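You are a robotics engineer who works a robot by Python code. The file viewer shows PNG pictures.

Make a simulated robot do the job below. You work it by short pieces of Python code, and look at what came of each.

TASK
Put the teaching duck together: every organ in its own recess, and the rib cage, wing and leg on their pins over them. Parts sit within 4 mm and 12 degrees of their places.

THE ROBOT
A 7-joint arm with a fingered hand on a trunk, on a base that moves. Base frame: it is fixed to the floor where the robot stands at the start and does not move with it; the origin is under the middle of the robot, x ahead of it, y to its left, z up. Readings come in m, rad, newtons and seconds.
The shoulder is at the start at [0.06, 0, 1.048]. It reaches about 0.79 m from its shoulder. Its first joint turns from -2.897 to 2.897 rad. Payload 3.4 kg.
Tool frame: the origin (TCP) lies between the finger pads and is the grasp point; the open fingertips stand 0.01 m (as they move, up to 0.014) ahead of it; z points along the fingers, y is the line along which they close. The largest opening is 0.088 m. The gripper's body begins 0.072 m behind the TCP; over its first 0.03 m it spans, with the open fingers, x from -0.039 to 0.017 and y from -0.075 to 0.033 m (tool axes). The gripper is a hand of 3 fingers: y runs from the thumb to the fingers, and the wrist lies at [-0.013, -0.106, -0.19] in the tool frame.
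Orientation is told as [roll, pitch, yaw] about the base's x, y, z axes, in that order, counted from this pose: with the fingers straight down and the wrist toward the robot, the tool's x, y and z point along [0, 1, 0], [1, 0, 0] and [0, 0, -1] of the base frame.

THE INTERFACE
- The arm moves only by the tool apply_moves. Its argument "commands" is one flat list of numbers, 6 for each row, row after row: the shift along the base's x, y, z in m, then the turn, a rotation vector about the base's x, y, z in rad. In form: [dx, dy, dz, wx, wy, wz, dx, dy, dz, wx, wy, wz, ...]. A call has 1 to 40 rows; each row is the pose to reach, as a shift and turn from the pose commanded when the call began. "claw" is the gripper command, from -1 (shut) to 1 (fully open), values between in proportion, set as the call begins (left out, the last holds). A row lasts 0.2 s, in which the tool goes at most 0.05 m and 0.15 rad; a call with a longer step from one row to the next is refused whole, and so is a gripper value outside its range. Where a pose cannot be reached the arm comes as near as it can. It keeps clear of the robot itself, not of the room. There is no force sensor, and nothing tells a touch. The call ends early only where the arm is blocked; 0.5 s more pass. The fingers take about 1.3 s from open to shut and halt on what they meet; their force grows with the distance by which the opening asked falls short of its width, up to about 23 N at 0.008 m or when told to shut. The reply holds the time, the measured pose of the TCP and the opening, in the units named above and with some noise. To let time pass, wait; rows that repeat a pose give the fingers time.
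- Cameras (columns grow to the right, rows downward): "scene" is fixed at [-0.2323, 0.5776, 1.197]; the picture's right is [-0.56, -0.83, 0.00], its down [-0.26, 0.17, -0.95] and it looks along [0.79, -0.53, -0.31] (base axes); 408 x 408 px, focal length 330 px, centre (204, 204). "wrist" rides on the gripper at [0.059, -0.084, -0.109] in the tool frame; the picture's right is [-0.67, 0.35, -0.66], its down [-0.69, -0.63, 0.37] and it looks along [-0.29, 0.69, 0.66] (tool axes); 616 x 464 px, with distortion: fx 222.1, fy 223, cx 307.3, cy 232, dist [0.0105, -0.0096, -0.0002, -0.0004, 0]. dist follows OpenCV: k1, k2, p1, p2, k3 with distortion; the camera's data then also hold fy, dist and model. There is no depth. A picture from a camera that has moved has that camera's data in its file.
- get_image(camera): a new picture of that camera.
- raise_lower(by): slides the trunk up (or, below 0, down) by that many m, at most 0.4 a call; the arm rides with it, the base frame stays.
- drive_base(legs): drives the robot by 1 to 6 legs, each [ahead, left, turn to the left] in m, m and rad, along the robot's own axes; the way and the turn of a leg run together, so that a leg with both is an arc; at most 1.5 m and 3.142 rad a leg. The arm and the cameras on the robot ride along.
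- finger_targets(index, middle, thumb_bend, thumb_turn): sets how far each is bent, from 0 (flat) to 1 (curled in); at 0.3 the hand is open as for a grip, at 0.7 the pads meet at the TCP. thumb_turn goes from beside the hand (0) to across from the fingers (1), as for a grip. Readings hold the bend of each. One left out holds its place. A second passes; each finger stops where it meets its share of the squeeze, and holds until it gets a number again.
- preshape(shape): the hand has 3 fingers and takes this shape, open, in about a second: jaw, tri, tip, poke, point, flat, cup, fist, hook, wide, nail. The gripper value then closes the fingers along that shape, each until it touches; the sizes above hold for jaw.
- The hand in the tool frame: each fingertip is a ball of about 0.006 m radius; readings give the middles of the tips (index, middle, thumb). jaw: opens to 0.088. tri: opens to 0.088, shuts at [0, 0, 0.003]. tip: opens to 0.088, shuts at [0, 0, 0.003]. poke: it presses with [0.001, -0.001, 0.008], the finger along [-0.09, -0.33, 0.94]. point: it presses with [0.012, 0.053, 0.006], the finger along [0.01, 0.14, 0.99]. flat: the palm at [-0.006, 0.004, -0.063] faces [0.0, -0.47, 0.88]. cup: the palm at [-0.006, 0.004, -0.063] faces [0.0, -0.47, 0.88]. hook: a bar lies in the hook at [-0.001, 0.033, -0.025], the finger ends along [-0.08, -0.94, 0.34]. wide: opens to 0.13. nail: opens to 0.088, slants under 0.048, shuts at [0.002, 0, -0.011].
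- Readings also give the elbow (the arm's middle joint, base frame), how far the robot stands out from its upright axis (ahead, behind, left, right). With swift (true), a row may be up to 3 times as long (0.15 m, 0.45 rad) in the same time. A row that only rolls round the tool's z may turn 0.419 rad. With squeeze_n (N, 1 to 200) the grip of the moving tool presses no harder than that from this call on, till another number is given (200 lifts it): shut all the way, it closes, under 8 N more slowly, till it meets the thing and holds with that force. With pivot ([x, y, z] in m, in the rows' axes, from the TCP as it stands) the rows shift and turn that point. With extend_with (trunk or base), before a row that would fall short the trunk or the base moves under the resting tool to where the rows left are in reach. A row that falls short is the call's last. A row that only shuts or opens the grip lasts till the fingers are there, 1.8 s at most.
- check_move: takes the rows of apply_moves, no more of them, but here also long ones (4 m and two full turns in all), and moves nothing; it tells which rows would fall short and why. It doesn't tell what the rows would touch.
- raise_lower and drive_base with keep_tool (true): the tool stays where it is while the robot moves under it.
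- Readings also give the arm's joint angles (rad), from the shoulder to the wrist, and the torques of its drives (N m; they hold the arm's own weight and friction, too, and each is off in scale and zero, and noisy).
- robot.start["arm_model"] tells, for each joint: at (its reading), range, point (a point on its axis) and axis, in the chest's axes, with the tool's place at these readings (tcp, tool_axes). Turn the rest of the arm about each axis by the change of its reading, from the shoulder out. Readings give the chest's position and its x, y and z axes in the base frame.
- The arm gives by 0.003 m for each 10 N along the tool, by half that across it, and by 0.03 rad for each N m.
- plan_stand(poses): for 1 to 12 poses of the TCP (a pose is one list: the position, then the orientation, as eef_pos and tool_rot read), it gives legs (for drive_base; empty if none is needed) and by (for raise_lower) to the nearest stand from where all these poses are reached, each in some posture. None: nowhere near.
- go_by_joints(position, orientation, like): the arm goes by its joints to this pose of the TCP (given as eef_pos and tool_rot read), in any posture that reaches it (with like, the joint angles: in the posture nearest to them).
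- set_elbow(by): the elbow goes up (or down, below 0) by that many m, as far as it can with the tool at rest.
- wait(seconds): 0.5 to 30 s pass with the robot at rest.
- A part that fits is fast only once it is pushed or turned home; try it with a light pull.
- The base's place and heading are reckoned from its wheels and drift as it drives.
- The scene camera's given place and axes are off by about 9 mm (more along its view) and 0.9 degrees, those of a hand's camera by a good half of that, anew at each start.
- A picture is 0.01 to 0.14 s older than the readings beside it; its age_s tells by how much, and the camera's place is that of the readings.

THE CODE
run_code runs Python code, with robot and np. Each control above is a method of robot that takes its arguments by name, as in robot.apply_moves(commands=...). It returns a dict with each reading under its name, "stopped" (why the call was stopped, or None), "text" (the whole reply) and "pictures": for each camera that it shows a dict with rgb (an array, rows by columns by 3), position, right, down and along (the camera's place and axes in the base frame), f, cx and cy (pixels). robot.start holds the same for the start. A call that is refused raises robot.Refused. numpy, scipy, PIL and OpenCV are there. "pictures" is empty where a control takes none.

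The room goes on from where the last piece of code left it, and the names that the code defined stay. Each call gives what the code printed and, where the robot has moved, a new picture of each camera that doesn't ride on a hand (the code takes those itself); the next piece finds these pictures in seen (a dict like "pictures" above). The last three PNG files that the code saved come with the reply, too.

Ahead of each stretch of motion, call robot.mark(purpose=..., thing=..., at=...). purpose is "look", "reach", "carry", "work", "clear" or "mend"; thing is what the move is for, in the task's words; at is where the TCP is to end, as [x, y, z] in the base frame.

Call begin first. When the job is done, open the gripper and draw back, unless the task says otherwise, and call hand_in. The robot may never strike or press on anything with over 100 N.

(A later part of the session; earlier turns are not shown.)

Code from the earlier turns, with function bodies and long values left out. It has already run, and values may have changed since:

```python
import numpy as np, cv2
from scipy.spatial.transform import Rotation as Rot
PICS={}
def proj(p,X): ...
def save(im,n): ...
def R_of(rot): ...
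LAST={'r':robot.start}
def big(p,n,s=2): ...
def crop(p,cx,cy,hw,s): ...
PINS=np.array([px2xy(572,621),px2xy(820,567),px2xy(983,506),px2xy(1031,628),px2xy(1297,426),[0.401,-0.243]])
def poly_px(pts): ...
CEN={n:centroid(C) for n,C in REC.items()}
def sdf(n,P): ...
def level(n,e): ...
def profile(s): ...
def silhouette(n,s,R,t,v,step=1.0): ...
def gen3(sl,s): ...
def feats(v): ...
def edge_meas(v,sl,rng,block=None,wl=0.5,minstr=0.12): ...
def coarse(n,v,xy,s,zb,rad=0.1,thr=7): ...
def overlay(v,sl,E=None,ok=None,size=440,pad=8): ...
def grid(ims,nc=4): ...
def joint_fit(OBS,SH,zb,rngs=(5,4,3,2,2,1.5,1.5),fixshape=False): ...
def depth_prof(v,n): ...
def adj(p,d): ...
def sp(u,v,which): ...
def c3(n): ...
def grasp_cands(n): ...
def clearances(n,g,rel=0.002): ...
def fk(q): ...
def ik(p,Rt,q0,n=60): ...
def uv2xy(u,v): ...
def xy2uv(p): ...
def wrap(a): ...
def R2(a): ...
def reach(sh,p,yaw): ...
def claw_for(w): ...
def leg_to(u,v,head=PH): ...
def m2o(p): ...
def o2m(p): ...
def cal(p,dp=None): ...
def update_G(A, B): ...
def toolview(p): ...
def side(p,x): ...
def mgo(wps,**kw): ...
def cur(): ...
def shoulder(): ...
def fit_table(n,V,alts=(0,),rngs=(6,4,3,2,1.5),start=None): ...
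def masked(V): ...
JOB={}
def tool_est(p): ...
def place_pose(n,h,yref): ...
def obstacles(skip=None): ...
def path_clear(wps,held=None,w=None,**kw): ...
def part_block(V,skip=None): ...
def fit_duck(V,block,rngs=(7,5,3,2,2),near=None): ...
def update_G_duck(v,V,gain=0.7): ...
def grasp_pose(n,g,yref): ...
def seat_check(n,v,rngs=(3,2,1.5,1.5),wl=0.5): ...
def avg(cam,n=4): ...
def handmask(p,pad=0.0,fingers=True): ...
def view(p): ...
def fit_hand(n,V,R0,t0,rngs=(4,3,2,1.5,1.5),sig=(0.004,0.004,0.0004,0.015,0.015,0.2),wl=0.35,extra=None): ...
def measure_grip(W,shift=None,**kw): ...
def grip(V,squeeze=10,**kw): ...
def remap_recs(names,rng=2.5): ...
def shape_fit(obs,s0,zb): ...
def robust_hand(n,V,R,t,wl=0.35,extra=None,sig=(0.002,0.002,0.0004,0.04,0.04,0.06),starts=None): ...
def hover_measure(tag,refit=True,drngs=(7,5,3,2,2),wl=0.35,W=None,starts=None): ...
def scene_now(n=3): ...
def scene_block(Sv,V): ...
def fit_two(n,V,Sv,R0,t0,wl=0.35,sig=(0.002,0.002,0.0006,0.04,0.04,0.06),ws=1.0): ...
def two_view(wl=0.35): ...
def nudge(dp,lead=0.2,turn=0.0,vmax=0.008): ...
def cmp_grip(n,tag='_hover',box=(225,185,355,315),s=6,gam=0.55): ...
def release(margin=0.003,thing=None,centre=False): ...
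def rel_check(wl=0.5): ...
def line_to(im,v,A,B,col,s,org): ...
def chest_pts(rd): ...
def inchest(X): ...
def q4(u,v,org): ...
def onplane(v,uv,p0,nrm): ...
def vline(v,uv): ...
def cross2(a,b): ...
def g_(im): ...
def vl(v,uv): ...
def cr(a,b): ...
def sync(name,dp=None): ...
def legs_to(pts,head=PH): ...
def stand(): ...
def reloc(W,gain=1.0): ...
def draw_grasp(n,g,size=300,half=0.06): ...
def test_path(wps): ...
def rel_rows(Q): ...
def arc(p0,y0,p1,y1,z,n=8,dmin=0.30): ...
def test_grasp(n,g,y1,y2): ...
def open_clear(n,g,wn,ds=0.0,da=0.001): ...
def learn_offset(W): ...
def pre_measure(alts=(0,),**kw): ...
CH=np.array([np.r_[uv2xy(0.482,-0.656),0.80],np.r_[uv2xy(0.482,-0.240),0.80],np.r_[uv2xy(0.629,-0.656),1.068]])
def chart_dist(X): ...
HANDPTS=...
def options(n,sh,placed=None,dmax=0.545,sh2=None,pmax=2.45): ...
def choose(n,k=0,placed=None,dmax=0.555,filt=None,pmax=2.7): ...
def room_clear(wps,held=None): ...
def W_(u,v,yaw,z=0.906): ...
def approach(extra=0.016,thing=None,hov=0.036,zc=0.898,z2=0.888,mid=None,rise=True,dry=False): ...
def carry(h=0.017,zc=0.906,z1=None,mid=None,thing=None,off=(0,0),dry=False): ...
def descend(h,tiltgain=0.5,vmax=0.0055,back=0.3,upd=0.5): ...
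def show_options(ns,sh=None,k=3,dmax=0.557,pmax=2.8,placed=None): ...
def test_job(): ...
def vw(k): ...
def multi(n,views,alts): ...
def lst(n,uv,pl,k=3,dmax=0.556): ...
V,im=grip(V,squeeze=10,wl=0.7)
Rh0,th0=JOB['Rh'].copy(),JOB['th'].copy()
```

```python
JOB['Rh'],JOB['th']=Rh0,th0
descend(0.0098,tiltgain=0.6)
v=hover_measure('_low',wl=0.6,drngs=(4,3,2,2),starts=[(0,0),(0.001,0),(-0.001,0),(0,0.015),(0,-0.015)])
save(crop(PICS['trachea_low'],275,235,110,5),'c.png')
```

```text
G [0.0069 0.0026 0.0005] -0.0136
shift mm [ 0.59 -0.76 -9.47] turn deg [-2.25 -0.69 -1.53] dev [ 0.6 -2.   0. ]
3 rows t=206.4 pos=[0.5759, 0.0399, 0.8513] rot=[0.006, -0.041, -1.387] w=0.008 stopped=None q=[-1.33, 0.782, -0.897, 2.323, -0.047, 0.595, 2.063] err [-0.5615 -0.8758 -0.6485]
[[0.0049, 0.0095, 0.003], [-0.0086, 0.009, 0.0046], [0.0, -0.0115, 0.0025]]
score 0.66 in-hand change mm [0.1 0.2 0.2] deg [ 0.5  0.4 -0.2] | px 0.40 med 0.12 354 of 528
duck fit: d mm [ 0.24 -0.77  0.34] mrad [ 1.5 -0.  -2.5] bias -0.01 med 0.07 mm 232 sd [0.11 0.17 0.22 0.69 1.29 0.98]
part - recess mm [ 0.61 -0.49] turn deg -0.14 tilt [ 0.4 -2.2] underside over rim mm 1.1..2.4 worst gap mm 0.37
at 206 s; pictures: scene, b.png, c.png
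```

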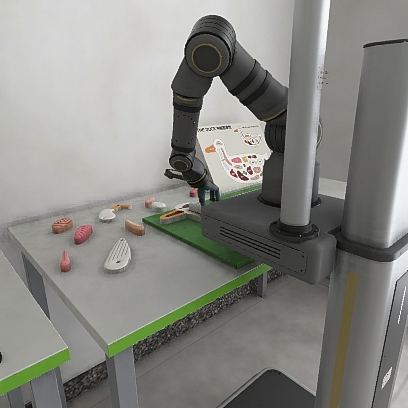

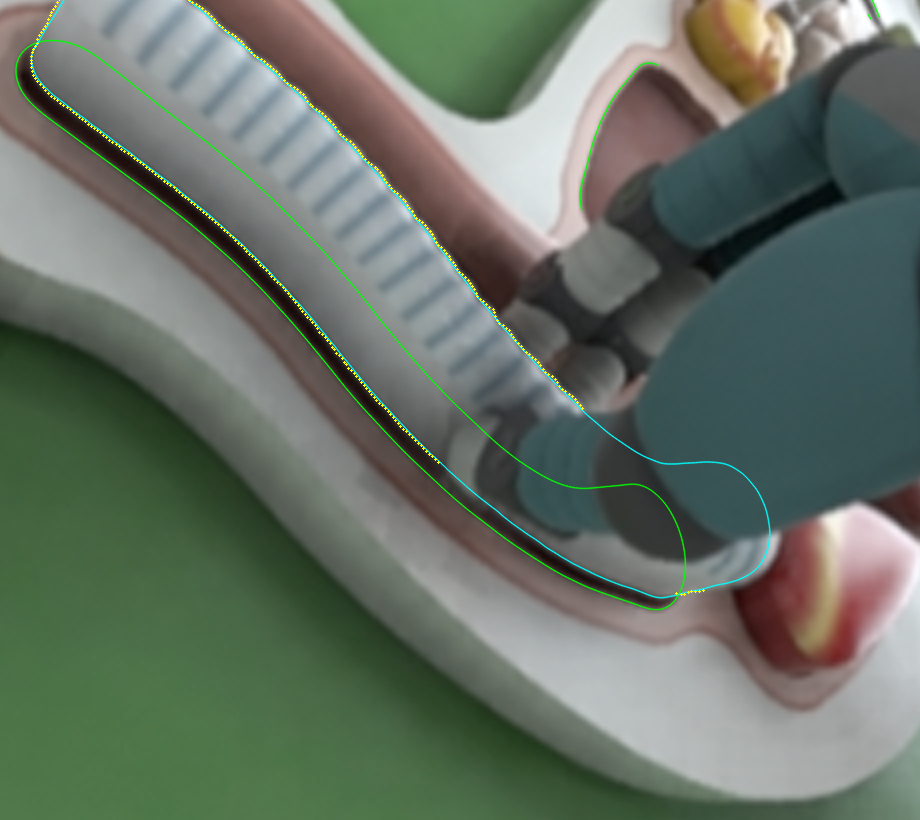

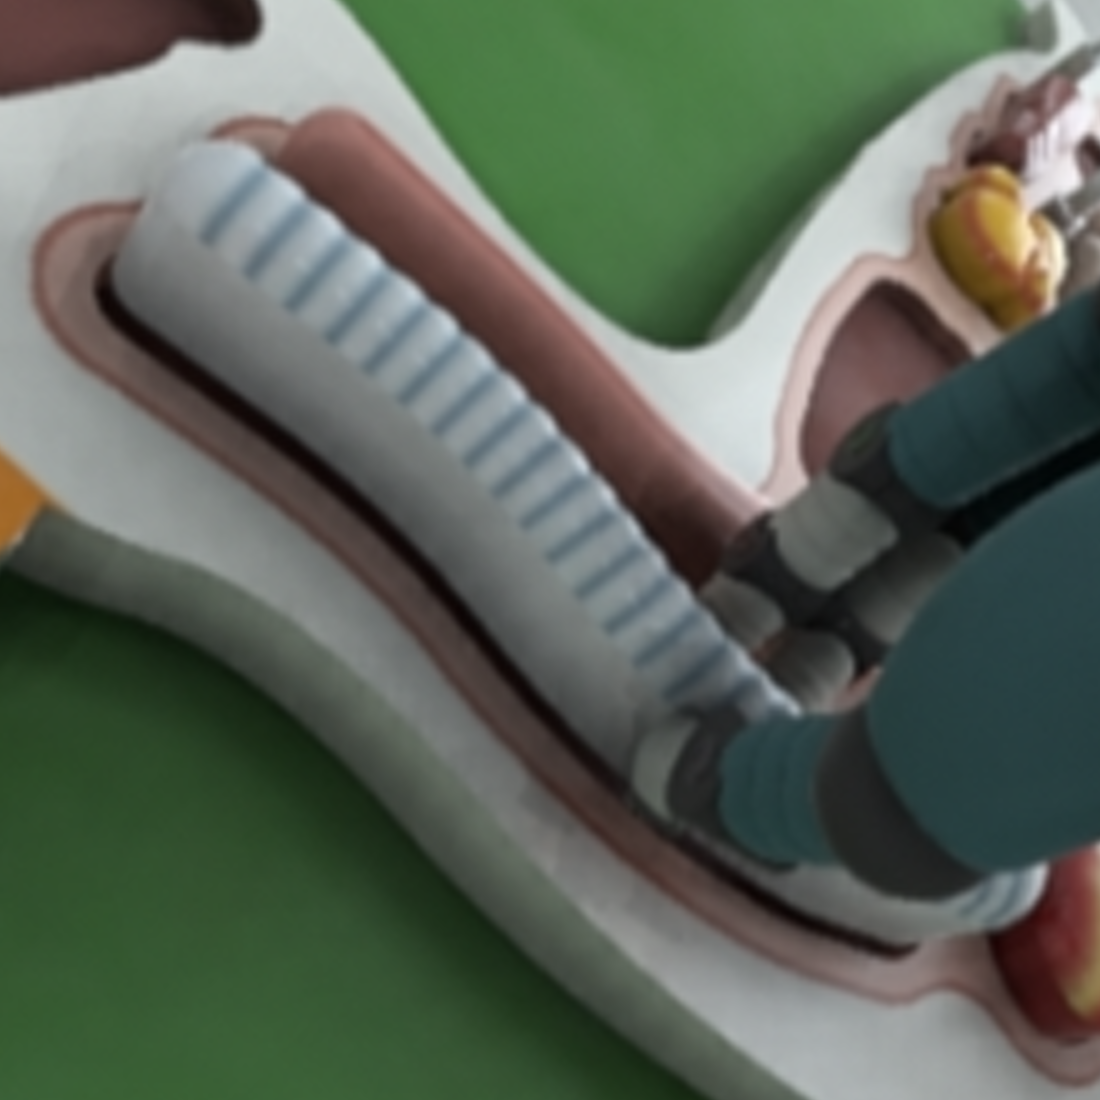

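```python
nudge([-0.0002,0.0006,-0.0088],lead=0.12,vmax=0.005)
v=hover_measure('_seat',refit=False,drngs=(4,3,2,2),wl=0.6)
save(crop(PICS['trachea_seat'],275,235,110,5),'c.png');print(LAST['r']['fingertips'])
```

```text
2 rows t=207.3 pos=[0.5766, 0.04, 0.8437] rot=[0.006, -0.041, -1.387] w=0.0072 stopped=None q=[-1.311, 0.81, -0.869, 2.313, -0.033, 0.579, 2.068] err [ 0.3304 -1.3784  0.5515]
duck fit: d mm [ 0.52 -0.78 -0.28] mrad [ 1.5  0.1 -0.5] bias -0.02 med 0.06 mm 218 sd [0.11 0.17 0.22 0.73 1.29 1.  ]
part - recess mm [0.15 0.29] turn deg -0.16 tilt [ 0.4 -2.2] underside over rim mm -7.1..-5.8 worst gap mm 0.97
[[0.0049, 0.0095, 0.003], [-0.0094, 0.0101, 0.0038], [-0.0014, -0.0111, 0.0023]]
at 207 s; pictures: scene, b.png, c.png
```

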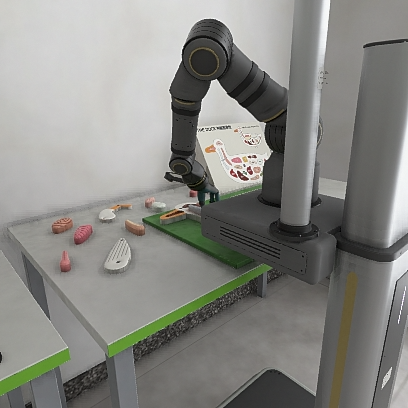

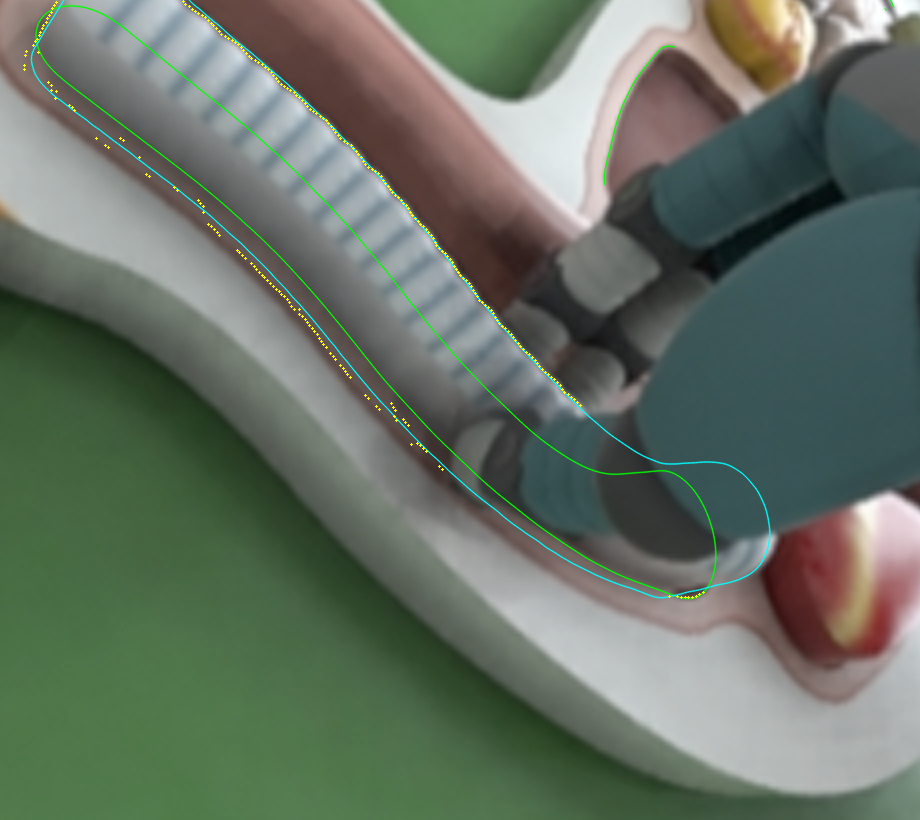

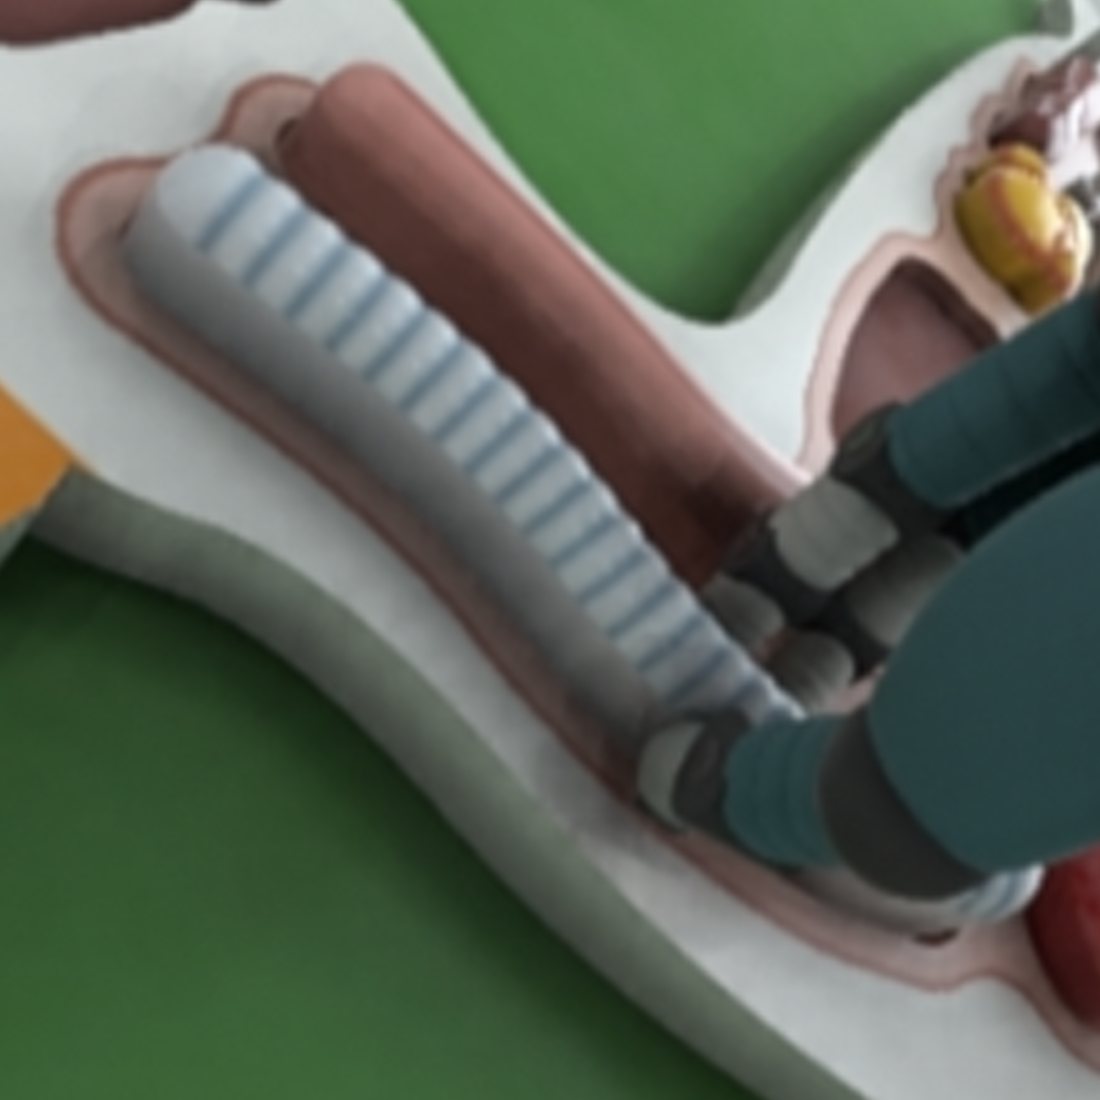

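```python
def gaps(w,others):
    pt,Rt=JOB['v']['T'];n=JOB['n'];R,t=Rt@JOB['Rh'],Rt@JOB['th']+pt
    tips=np.array([[0.005,w/2+0.006,0.003],[-0.009,w/2+0.006,0.003],[0,-w/2-0.006,0.003]]) if np.isscalar(w) else np.array(w)
    X=tips@Rt.T+pt;loc=(X-t)@R
    out={n:((sdf(n,loc[:,:2])+0.0013-0.006)*1000).round(1)}
    for m in others: out[m]=((sdf(m,X[:,:2]-CEN[m])+0.0013-0.006)*1000).round(1)
    out['pin']=((np.linalg.norm(X[:,None,:2]-PINS[None],axis=2).min(1)-0.012)*1000).round(1)
    return out
print(gaps(LAST['r']['fingertips'],['esoph']))
for w in (0.014,0.016,0.018): print(w,gaps(w,['esoph']))
```

```text
{'trachea': array([-1.1, -0.3, -3.3]), 'esoph': array([ 5.9,  8.6, 27.2]), 'pin': array([66.6, 56.6, 78.6])}
0.014 {'trachea': array([ 2.3,  2.5, -1.4]), 'esoph': array([ 2.4,  5.8, 28.8]), 'pin': array([64.3, 54.6, 80.9])}
0.016 {'trachea': array([ 3.3,  3.5, -0.4]), 'esoph': array([ 1.4,  4.8, 29.8]), 'pin': array([63.6, 53.9, 81.7])}
0.018 {'trachea': array([4.3, 4.5, 0.6]), 'esoph': array([ 0.4,  3.9, 30.8]), 'pin': array([63. , 53.1, 82.6])}
at 207 s; pictures: none, as the robot has not moved
```

```python
release(margin=0.0026,thing='trachea',centre=True)
save(rel_check(0.5),'c.png')
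choose('brain');test_job();save(draw_grasp('brain',JOB['g']),'a.png')
print(open_clear('brain',JOB['g'],JOB['g']['w']+0.016))
approach(thing='brain',dry=True,zc=0.893,z2=0.885)
```

```text
4 rows t=209.1 pos=[0.5765, 0.0419, 0.8417] rot=[0.006, -0.041, -1.387] w=0.016 stopped=None q=[-1.314, 0.808, -0.871, 2.311, -0.031, 0.583, 2.07] err [ 0.3489 -0.117  -1.4485]
[[0.0052, 0.0147, 0.0045], [-0.01, 0.0134, 0.0045], [-0.0012, -0.0169, 0.0035]]
duck fit: d mm [-0.55 -1.22  0.69] mrad [ 0.1 -0.1 -1.7] bias -0.01 med 0.06 mm 206 sd [0.11 0.17 0.23 0.78 1.29 1.04]
trachea seat: mm [0.3 0.2 0.2] deg [-0.1 -0.1  0.2] 30
brain al 0.00 s 0.002 |c| 0.003 w 0.028 cost 0.8 dif -0.0003 yaws 0.63 -0.00 wrist 0.50 0.30 clear 0.1492 [ 0.37 -0.32 -0.03] {'pin': 0.1492}
every row is in reach
[8.5 8.4 6.8]
clearances mm {'esoph': 3.5, 'trachea': 0.5} {'chart': 178, 'by': 5, 'wall': 72}
at 209 s; pictures: scene, c.png, a.png
```

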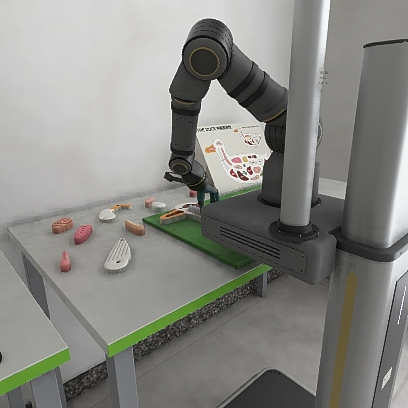

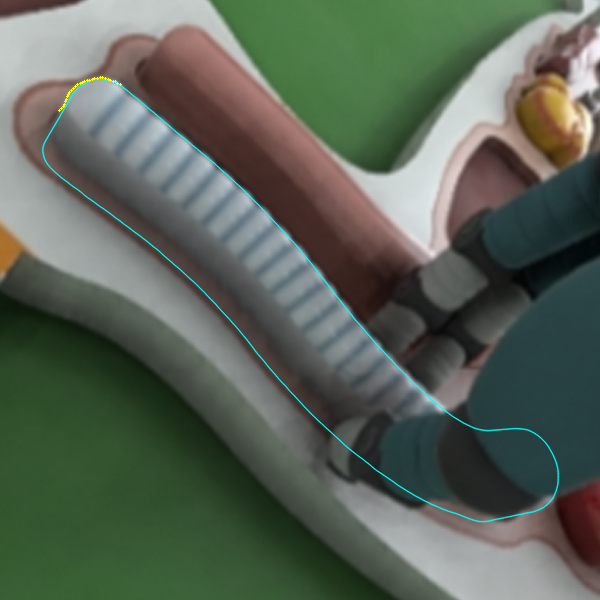

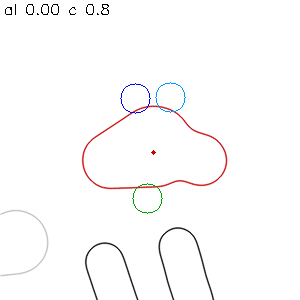

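```python
Vt=view(PICS['trachea_pre']);res=fit_table('brain',Vt,alts=(0,np.pi))
choose('brain')
approach(thing='brain',zc=0.893,z2=0.885)
V,im=pre_measure(alts=(0,np.pi));save(im,'b.png')
```

```text
brain fit [(np.float64(0.65), [0.8705, 0.113, 0.6191]), (np.float64(1.31), [0.8714, 0.1101, 3.7656])] moved mm [-0.4  1.6 -8.7]
brain al 0.00 s 0.002 |c| 0.003 w 0.028 cost 0.8 dif -0.0003 yaws 0.62 -0.00 wrist 0.50 0.30 clear 0.1492 [ 0.37 -0.32 -0.03] {'pin': 0.1492}
clearances mm {'esoph': 3.5, 'trachea': 0.5} {'chart': 180, 'by': 5, 'wall': 72}
17 rows t=214.3 pos=[0.8813, 0.1058, 0.8546] rot=[-0.003, -0.002, 0.605] w=0.0412 stopped=None q=[0.564, 1.246, 0.883, 1.244, -0.887, 0.438, -0.134] err [ 1.2082 -1.2319 -0.3039]
elbow [0.5406, -0.0885, 1.172] chest z 1.1098
aim offset mm [ 1.5 -1.3 -0.7]
brain fit [(np.float64(0.25), [0.8696, 0.1108, 0.6013]), (np.float64(1.02), [0.8726, 0.1141, 3.6379])] moved mm [ -0.9  -2.2 -17.8]
at 214 s; pictures: scene, a.png, b.png
```

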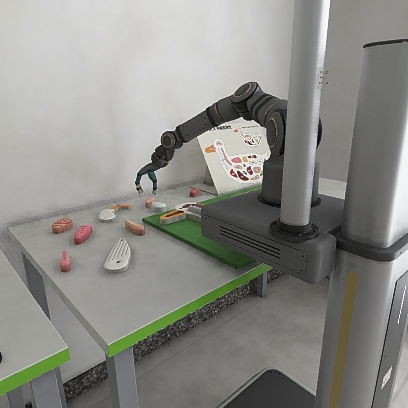

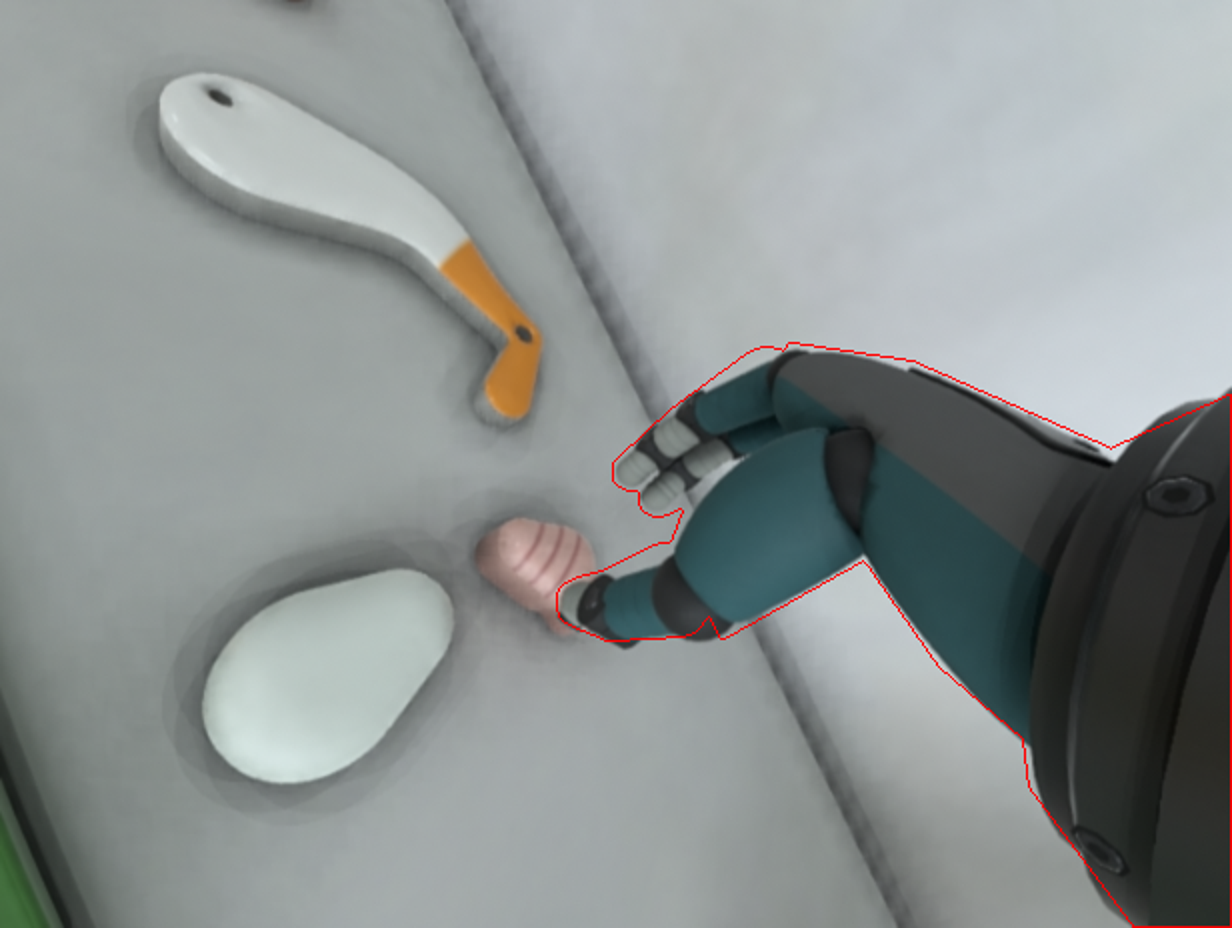

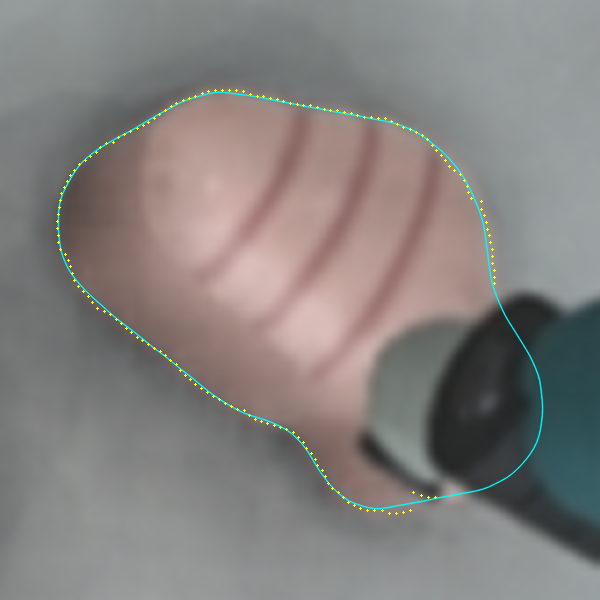

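```python
V,im=grip(V,squeeze=9);save(im,'b.png')
carry(thing='brain',dry=True,zc=0.892,z1=0.880)
```

```text
3 rows t=215.5 pos=[0.878, 0.1043, 0.8185] rot=[-0.001, -0.003, 0.588] w=0.0412 stopped=None q=[0.543, 1.307, 0.841, 1.229, -0.941, 0.379, -0.087] err [-0.8152 -0.8392 -0.5637]
t=217.0 pos=[0.8779, 0.1043, 0.8183] rot=[-0.001, -0.003, 0.588] w=0.0219 stopped=None q=[0.543, 1.307, 0.841, 1.229, -0.941, 0.379, -0.087] [[0.0057, 0.0168, 0.0039], [-0.0096, 0.0182, 0.0044], [-0.0008, -0.0193, 0.0024]] expected w 0.0281
in hand: d mm [ 0.08 -0.35  0.01] deg [-0.22  0.18 -0.83] grow px 0.17 med 0.15 132 of 233
part origin in tool mm [-2.  -3.  17.8]
clearances mm {} {'chart': 184, 'by': 5, 'wall': 73}
at 217 s; pictures: scene, b.png
```

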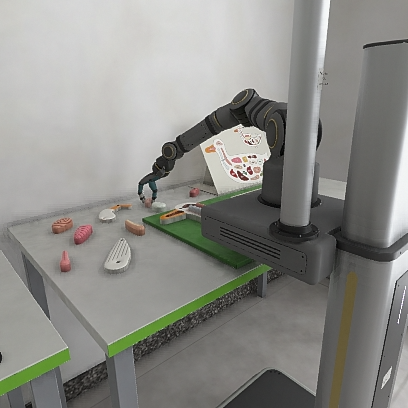

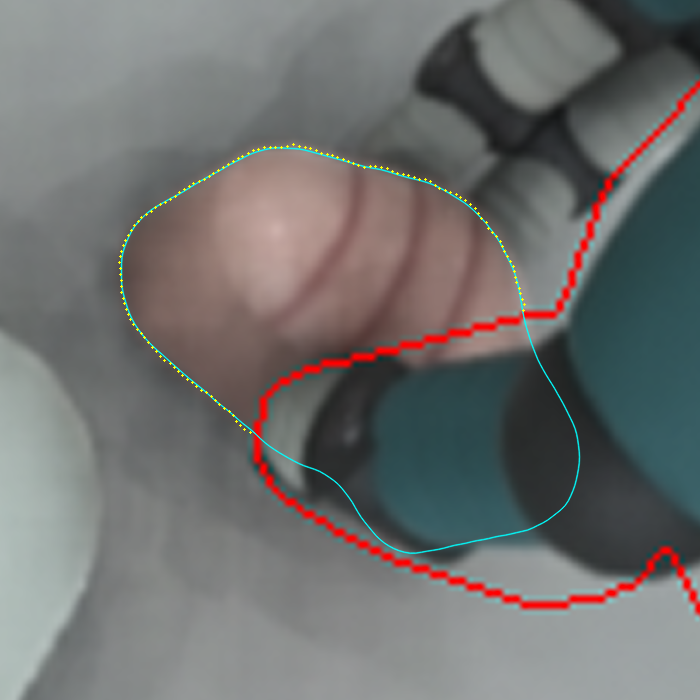

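```python
carry(thing='brain',zc=0.884,z1=0.876,h=0.016)
v=hover_measure('_hover');big(PICS['brain_hover'],'a.png')
```

```text
clearances mm {} {'chart': 184, 'by': 5, 'wall': 73}
10 rows t=219.5 pos=[0.7071, 0.0357, 0.8588] rot=[0.002, -0.001, 0.008] w=0.0216 stopped=None q=[-0.429, 0.55, -0.483, 2.265, -0.429, -0.291, 0.665] err [-0.7776 -1.3319 -0.3723]
[[0.0057, 0.0168, 0.0039], [-0.0096, 0.0182, 0.0044], [-0.0008, -0.0193, 0.0024]] elbow [0.4452, 0.0686, 1.3171]
score 0.80 in-hand change mm [-0.6  0.4 -0.1] deg [ 0.2 -0.3  0.2] | px 0.14 med 0.10 135 of 234
duck fit: d mm [ 1.1  -0.02 -0.62] mrad [-0.1 -0.1 -1.5] bias -0.02 med 0.07 mm 119 sd [0.23 0.15 0.36 1.48 1.49 1.87]
part - recess mm [ 1.03 -0.72] turn deg 0.43 tilt [ 0.  -0.2] underside over rim mm 8.0..8.2 worst gap mm -0.09
at 220 s; pictures: scene, b.png, a.png
```

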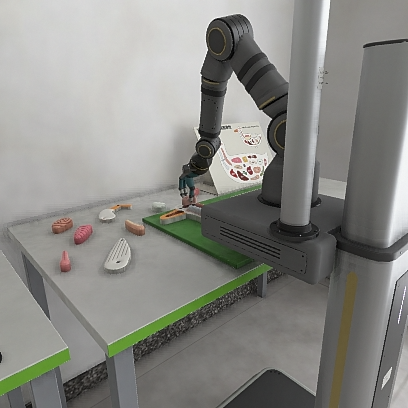

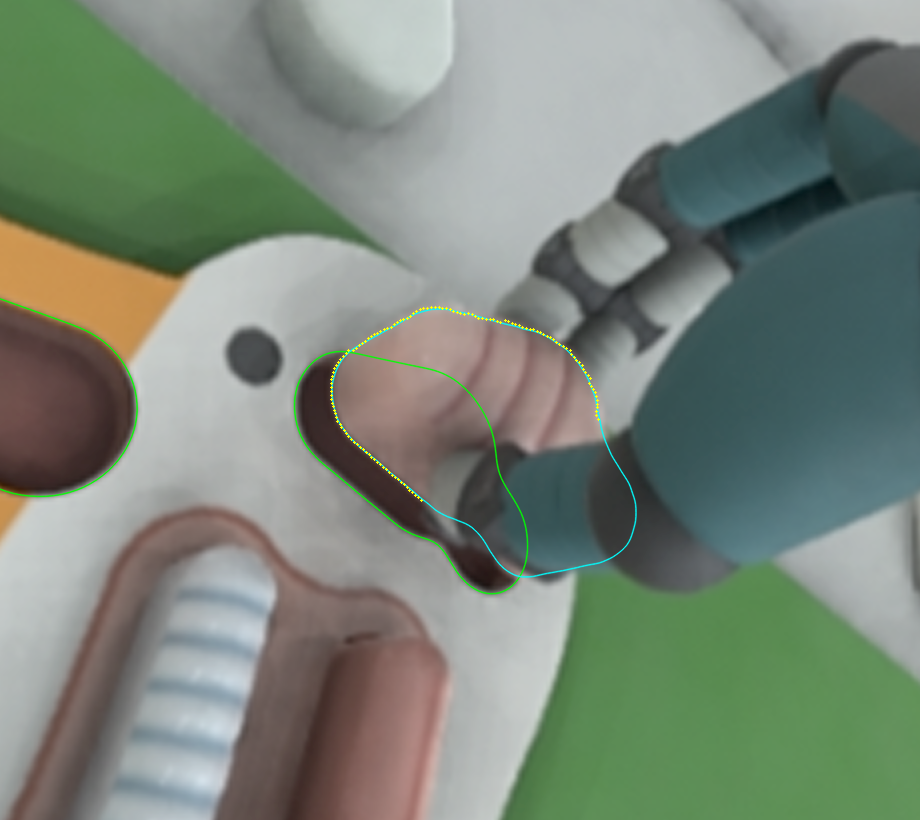

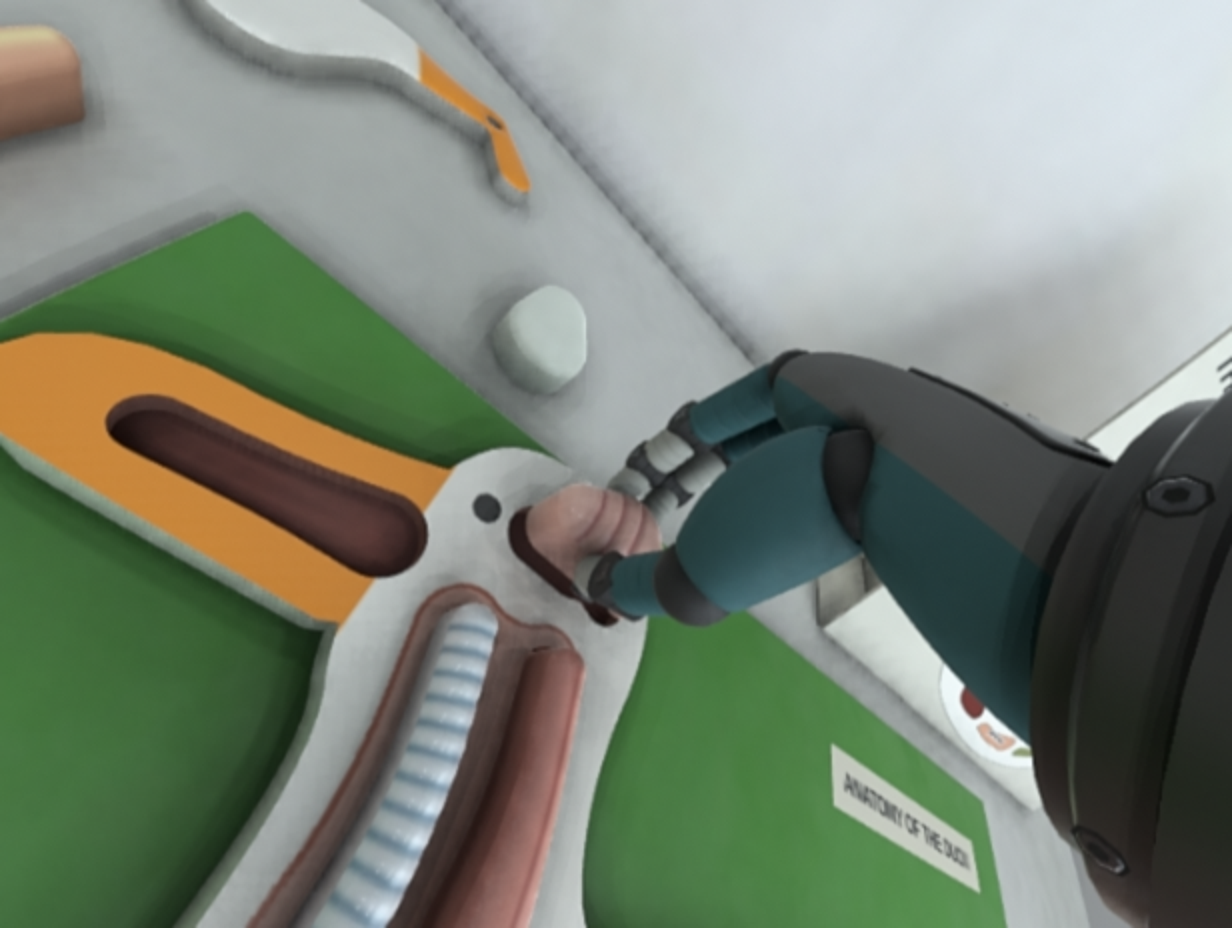

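```python
descend(0.0004)
v=hover_measure('_seat',refit=False,drngs=(4,3,2,2))
```

```text
G [0.0064 0.0021 0.0007] -0.0128
shift mm [ -0.54   0.39 -15.67] turn deg [-0.12 -0.02 -0.43] dev [ 1.6 -1.1  0. ]
4 rows t=220.7 pos=[0.7056, 0.036, 0.8445] rot=[0.0, -0.003, -0.002] w=0.0216 stopped=None q=[-0.447, 0.611, -0.492, 2.258, -0.382, -0.333, 0.658] err [-1.7379 -1.4338  1.0014]
[[0.0057, 0.0168, 0.0039], [-0.0096, 0.0182, 0.0044], [-0.0008, -0.0193, 0.0024]]
duck fit: d mm [1.58 0.16 0.08] mrad [ 0.1  0.1 -0.3] bias 0.03 med 0.06 mm 87 sd [0.32 0.21 0.47 1.48 1.49 3.22]
part - recess mm [-0.16 -0.23] turn deg -0.03 tilt [-0.  -0.2] underside over rim mm -7.2..-7.0 worst gap mm 1.01
at 221 s; pictures: scene, b.png
```

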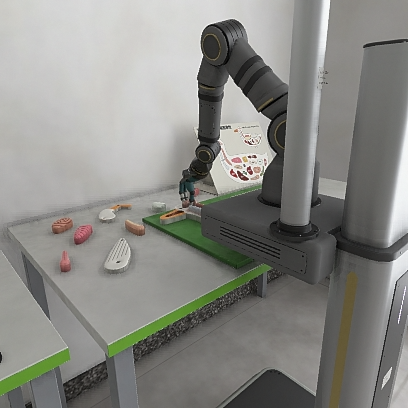

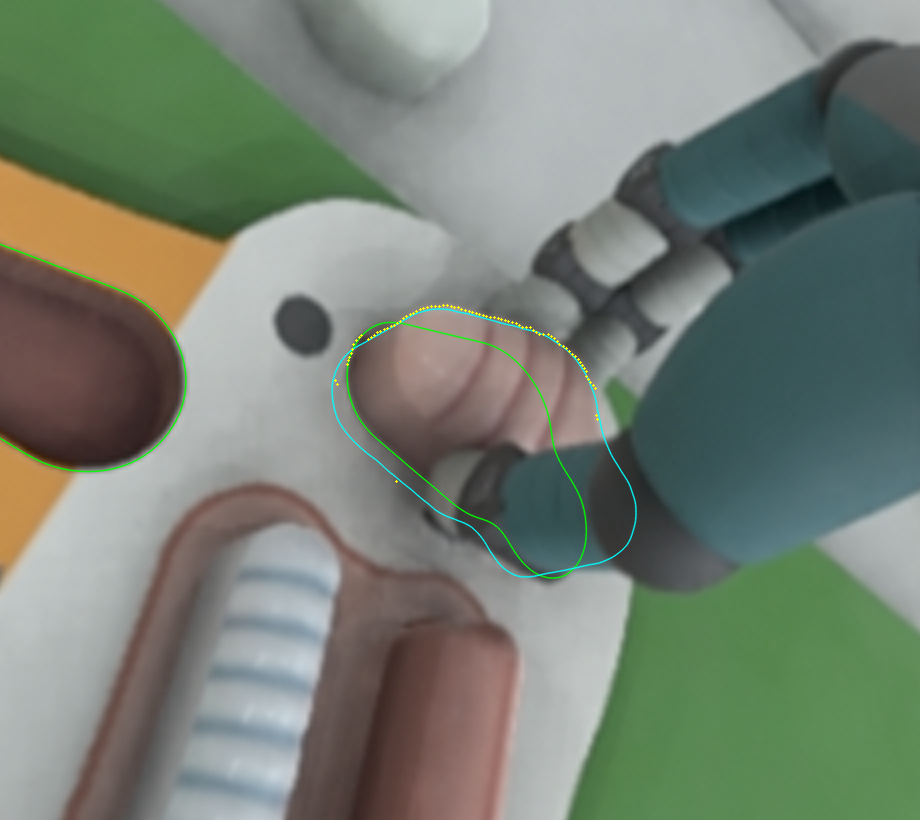

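```python
print(gaps(0.035,['esoph','trachea']))
release(margin=0.003,thing='brain')
save(rel_check(0.4),'c.png')
show_options(['cloaca'],k=3)
choose('cloaca');test_job()
print(open_clear('cloaca',JOB['g'],JOB['g']['w']+0.016))
approach(thing='vent',dry=True,zc=0.882,z2=0.878)
```

```text
{'brain': array([4.7, 4.7, 1.6]), 'esoph': array([28.7, 25.2,  8.6]), 'trachea': array([27. , 33.5, 17.4]), 'pin': array([195.6, 191. , 150.5])}
t=222.1 pos=[0.7056, 0.036, 0.8447] rot=[0.0, -0.003, -0.002] w=0.0323 stopped=None q=[-0.447, 0.609, -0.492, 2.258, -0.382, -0.333, 0.658]
[[0.0048, 0.0237, 0.0037], [-0.0096, 0.0239, 0.0036], [0.0006, -0.0239, 0.0037]]
duck fit: d mm [1.57 0.17 0.08] mrad [ 0.1  0.1 -0.5] bias 0.04 med 0.05 mm 87 sd [0.32 0.21 0.47 1.48 1.49 3.23]
brain seat: mm [ 0.4  0.3 -0.2] deg [ 0.7  0.8 -0.2] 40
cloaca cost 4.3 al 4.61 w 0.025 yaws 0.78 -1.68 wrist 0.535 0.379 clear 0.0346
cloaca cost 5.8 al 2.86 w 0.058 yaws -0.97 -3.42 wrist 0.514 0.531 clear 0.0047
cloaca al 4.61 s 0.012 |c| 0.012 w 0.025 cost 1.7 dif 0.0005 yaws 0.78 -1.68 wrist 0.54 0.38 clear 0.0346 [ 0.13 -0.12 -0.11] {'egg': 0.0015, 'pin': 0.0346}
every row is in reach
[8.5 9.  6.9]
clearances mm {'esoph': 9.5, 'brain': 0.3} {'chart': 16, 'by': 4, 'wall': 102}
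at 222 s; pictures: scene, c.png, a.png
```

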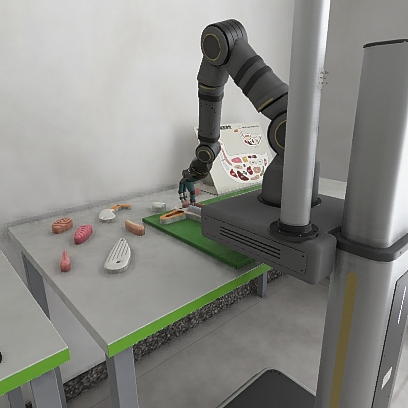

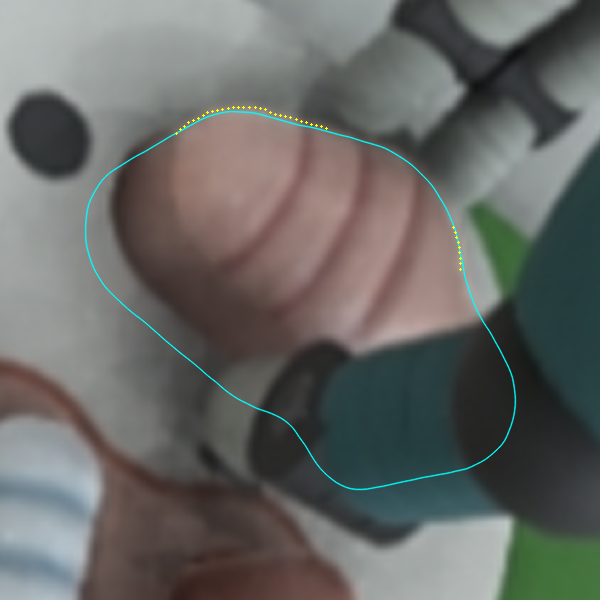

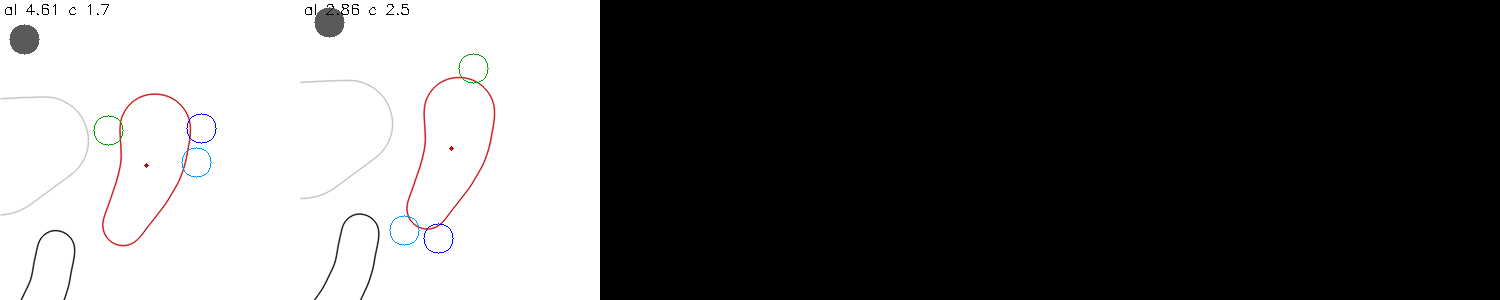

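```python
print(HANDPTS);print([ (np.round(xy2uv(c),3),round(c[2],3)) for c in CH])
def chart_gap(p,yw):
    X=HANDPTS[:,:3]@R_of([0,0,yw]).T+p;return ((chart_dist(X)-HANDPTS[:,3])*1000).round(0),[tuple(np.round(np.r_[xy2uv(x),x[2]],3)) for x in X]
p,yw=grasp_pose('cloaca',JOB['g'],JOB['y1'])
for dz in (0,0.036,0.06): print(dz,chart_gap(p+[0,0,dz],yw)[0])
print(chart_gap(p,yw)[1])
ims=[]
for k in ['trachea_pre','trachea_hover','brain_hover','brain_pre']:
    V_=view(PICS[k]);im=cv2.resize(V_['rgb'],None,fx=1.5,fy=1.5)
    L=np.vstack([np.linspace(CH[0],CH[1],30),np.linspace(CH[0],CH[2],30),np.linspace(CH[1],CH[1]+CH[2]-CH[0],30),np.linspace(CH[2],CH[1]+CH[2]-CH[0],30)])
    for u in proj(V_,L):
        if abs(u).max()<2000: cv2.circle(im,tuple((u*1.5).round().astype(int).tolist()),2,(255,0,0),-1)
    ims.append(im)
save(grid(ims,2),'a.png')
```

```text
[[ 0.     0.045  0.     0.012]
 [ 0.    -0.045  0.     0.012]
 [ 0.     0.04  -0.05   0.022]
 [-0.005 -0.02  -0.085  0.035]
 [-0.013 -0.064 -0.134  0.045]
 [-0.013 -0.106 -0.19   0.055]
 [ 0.059 -0.088 -0.112  0.025]
 [ 0.03  -0.08  -0.13   0.025]]
[(array([ 0.482, -0.656]), np.float64(0.8)), (array([ 0.482, -0.24 ]), np.float64(0.8)), (array([ 0.629, -0.656]), np.float64(1.068))]
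0 [125.  46.  97.  31.  16.  53.  97.  76.]
0.036 [115.  43.  90.  33.  31.  70. 111.  91.]
0.06 [109.  43.  87.  37.  42.  82. 121. 101.]
[(np.float64(0.587), np.float64(-0.132), np.float64(0.818)), (np.float64(0.515), np.float64(-0.185), np.float64(0.818)), (np.float64(0.583), np.float64(-0.135), np.float64(0.868)), (np.float64(0.538), np.float64(-0.174), np.float64(0.903)), (np.float64(0.507), np.float64(-0.207), np.float64(0.952)), (np.float64(0.474), np.float64(-0.232), np.float64(1.008)), (np.float64(0.445), np.float64(-0.163), np.float64(0.93)), (np.float64(0.469), np.float64(-0.182), np.float64(0.948))]
at 222 s; pictures: a.png
```

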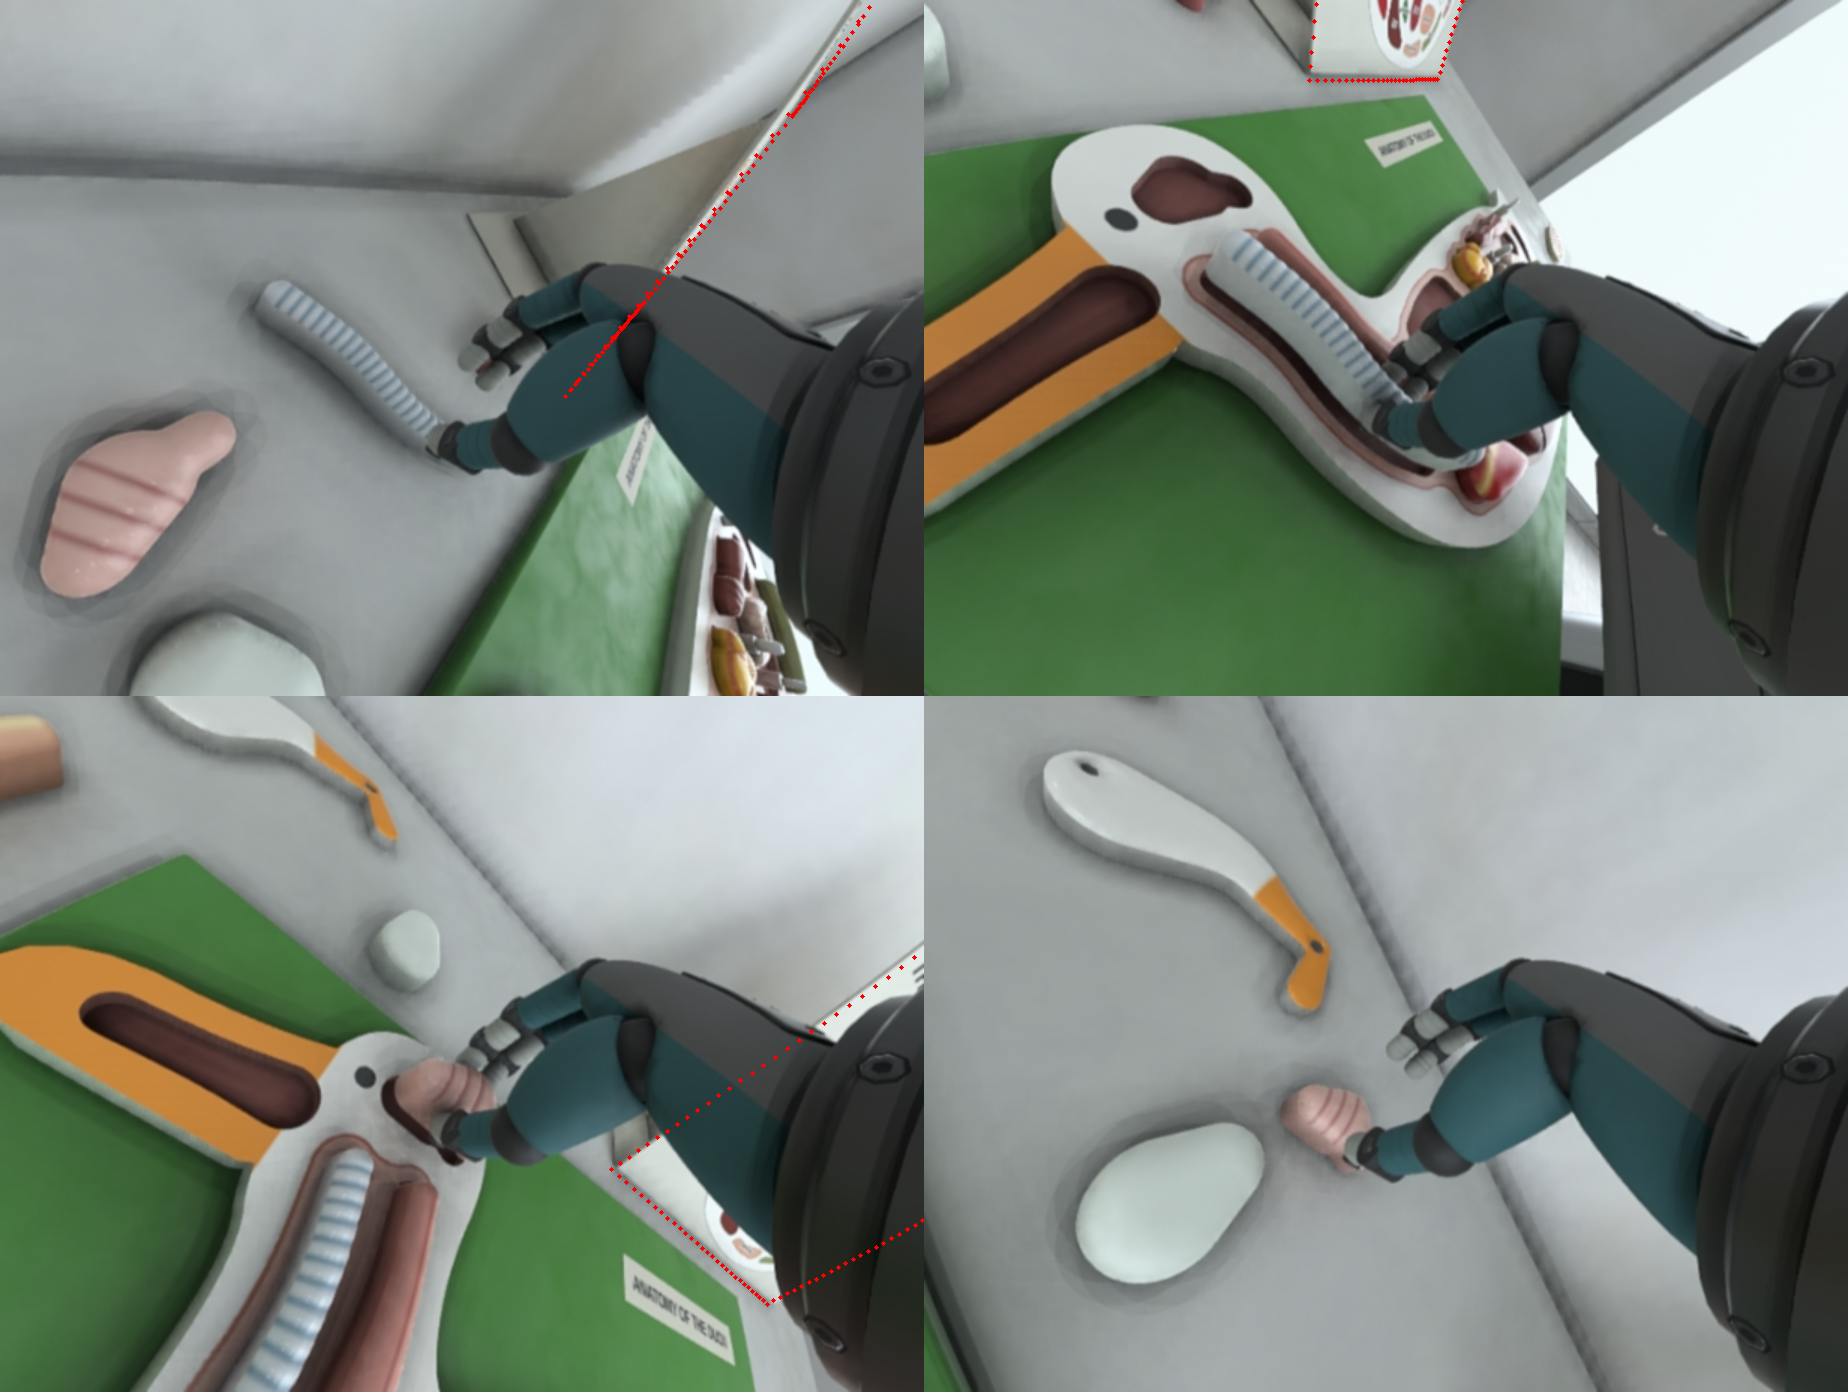

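```python
approach(thing='vent',zc=0.882,z2=0.878)
V,im=pre_measure(alts=(0,np.pi));save(im,'b.png')
p,yw=grasp_pose('cloaca',JOB['g'],JOB['y1']);print(chart_gap(p,yw)[0],yw)
```

```text
clearances mm {'esoph': 9.5, 'brain': 0.3} {'chart': 16, 'by': 4, 'wall': 102}
8 rows t=225.3 pos=[0.8765, -0.0906, 0.8556] rot=[0.0, 0.0, 0.764] w=0.0387 stopped=None q=[0.367, 1.176, -0.168, 0.956, -2.18, -0.901, 1.515] err [-1.3422 -1.4912  0.5106]
elbow [0.5426, -0.0699, 1.1797] chest z 1.1099
aim offset mm [-0.5 -1.5  0.2]
cloaca fit [(np.float64(0.18), [0.8782, -0.0932, 2.384]), (np.float64(1.05), [0.8822, -0.0921, 5.5703])] moved mm [ -0.9  -2.7 -68.3]
[122.  46.  94.  29.  19.  58. 101.  80.] 0.7084348076027214
at 225 s; pictures: scene, a.png, b.png
```

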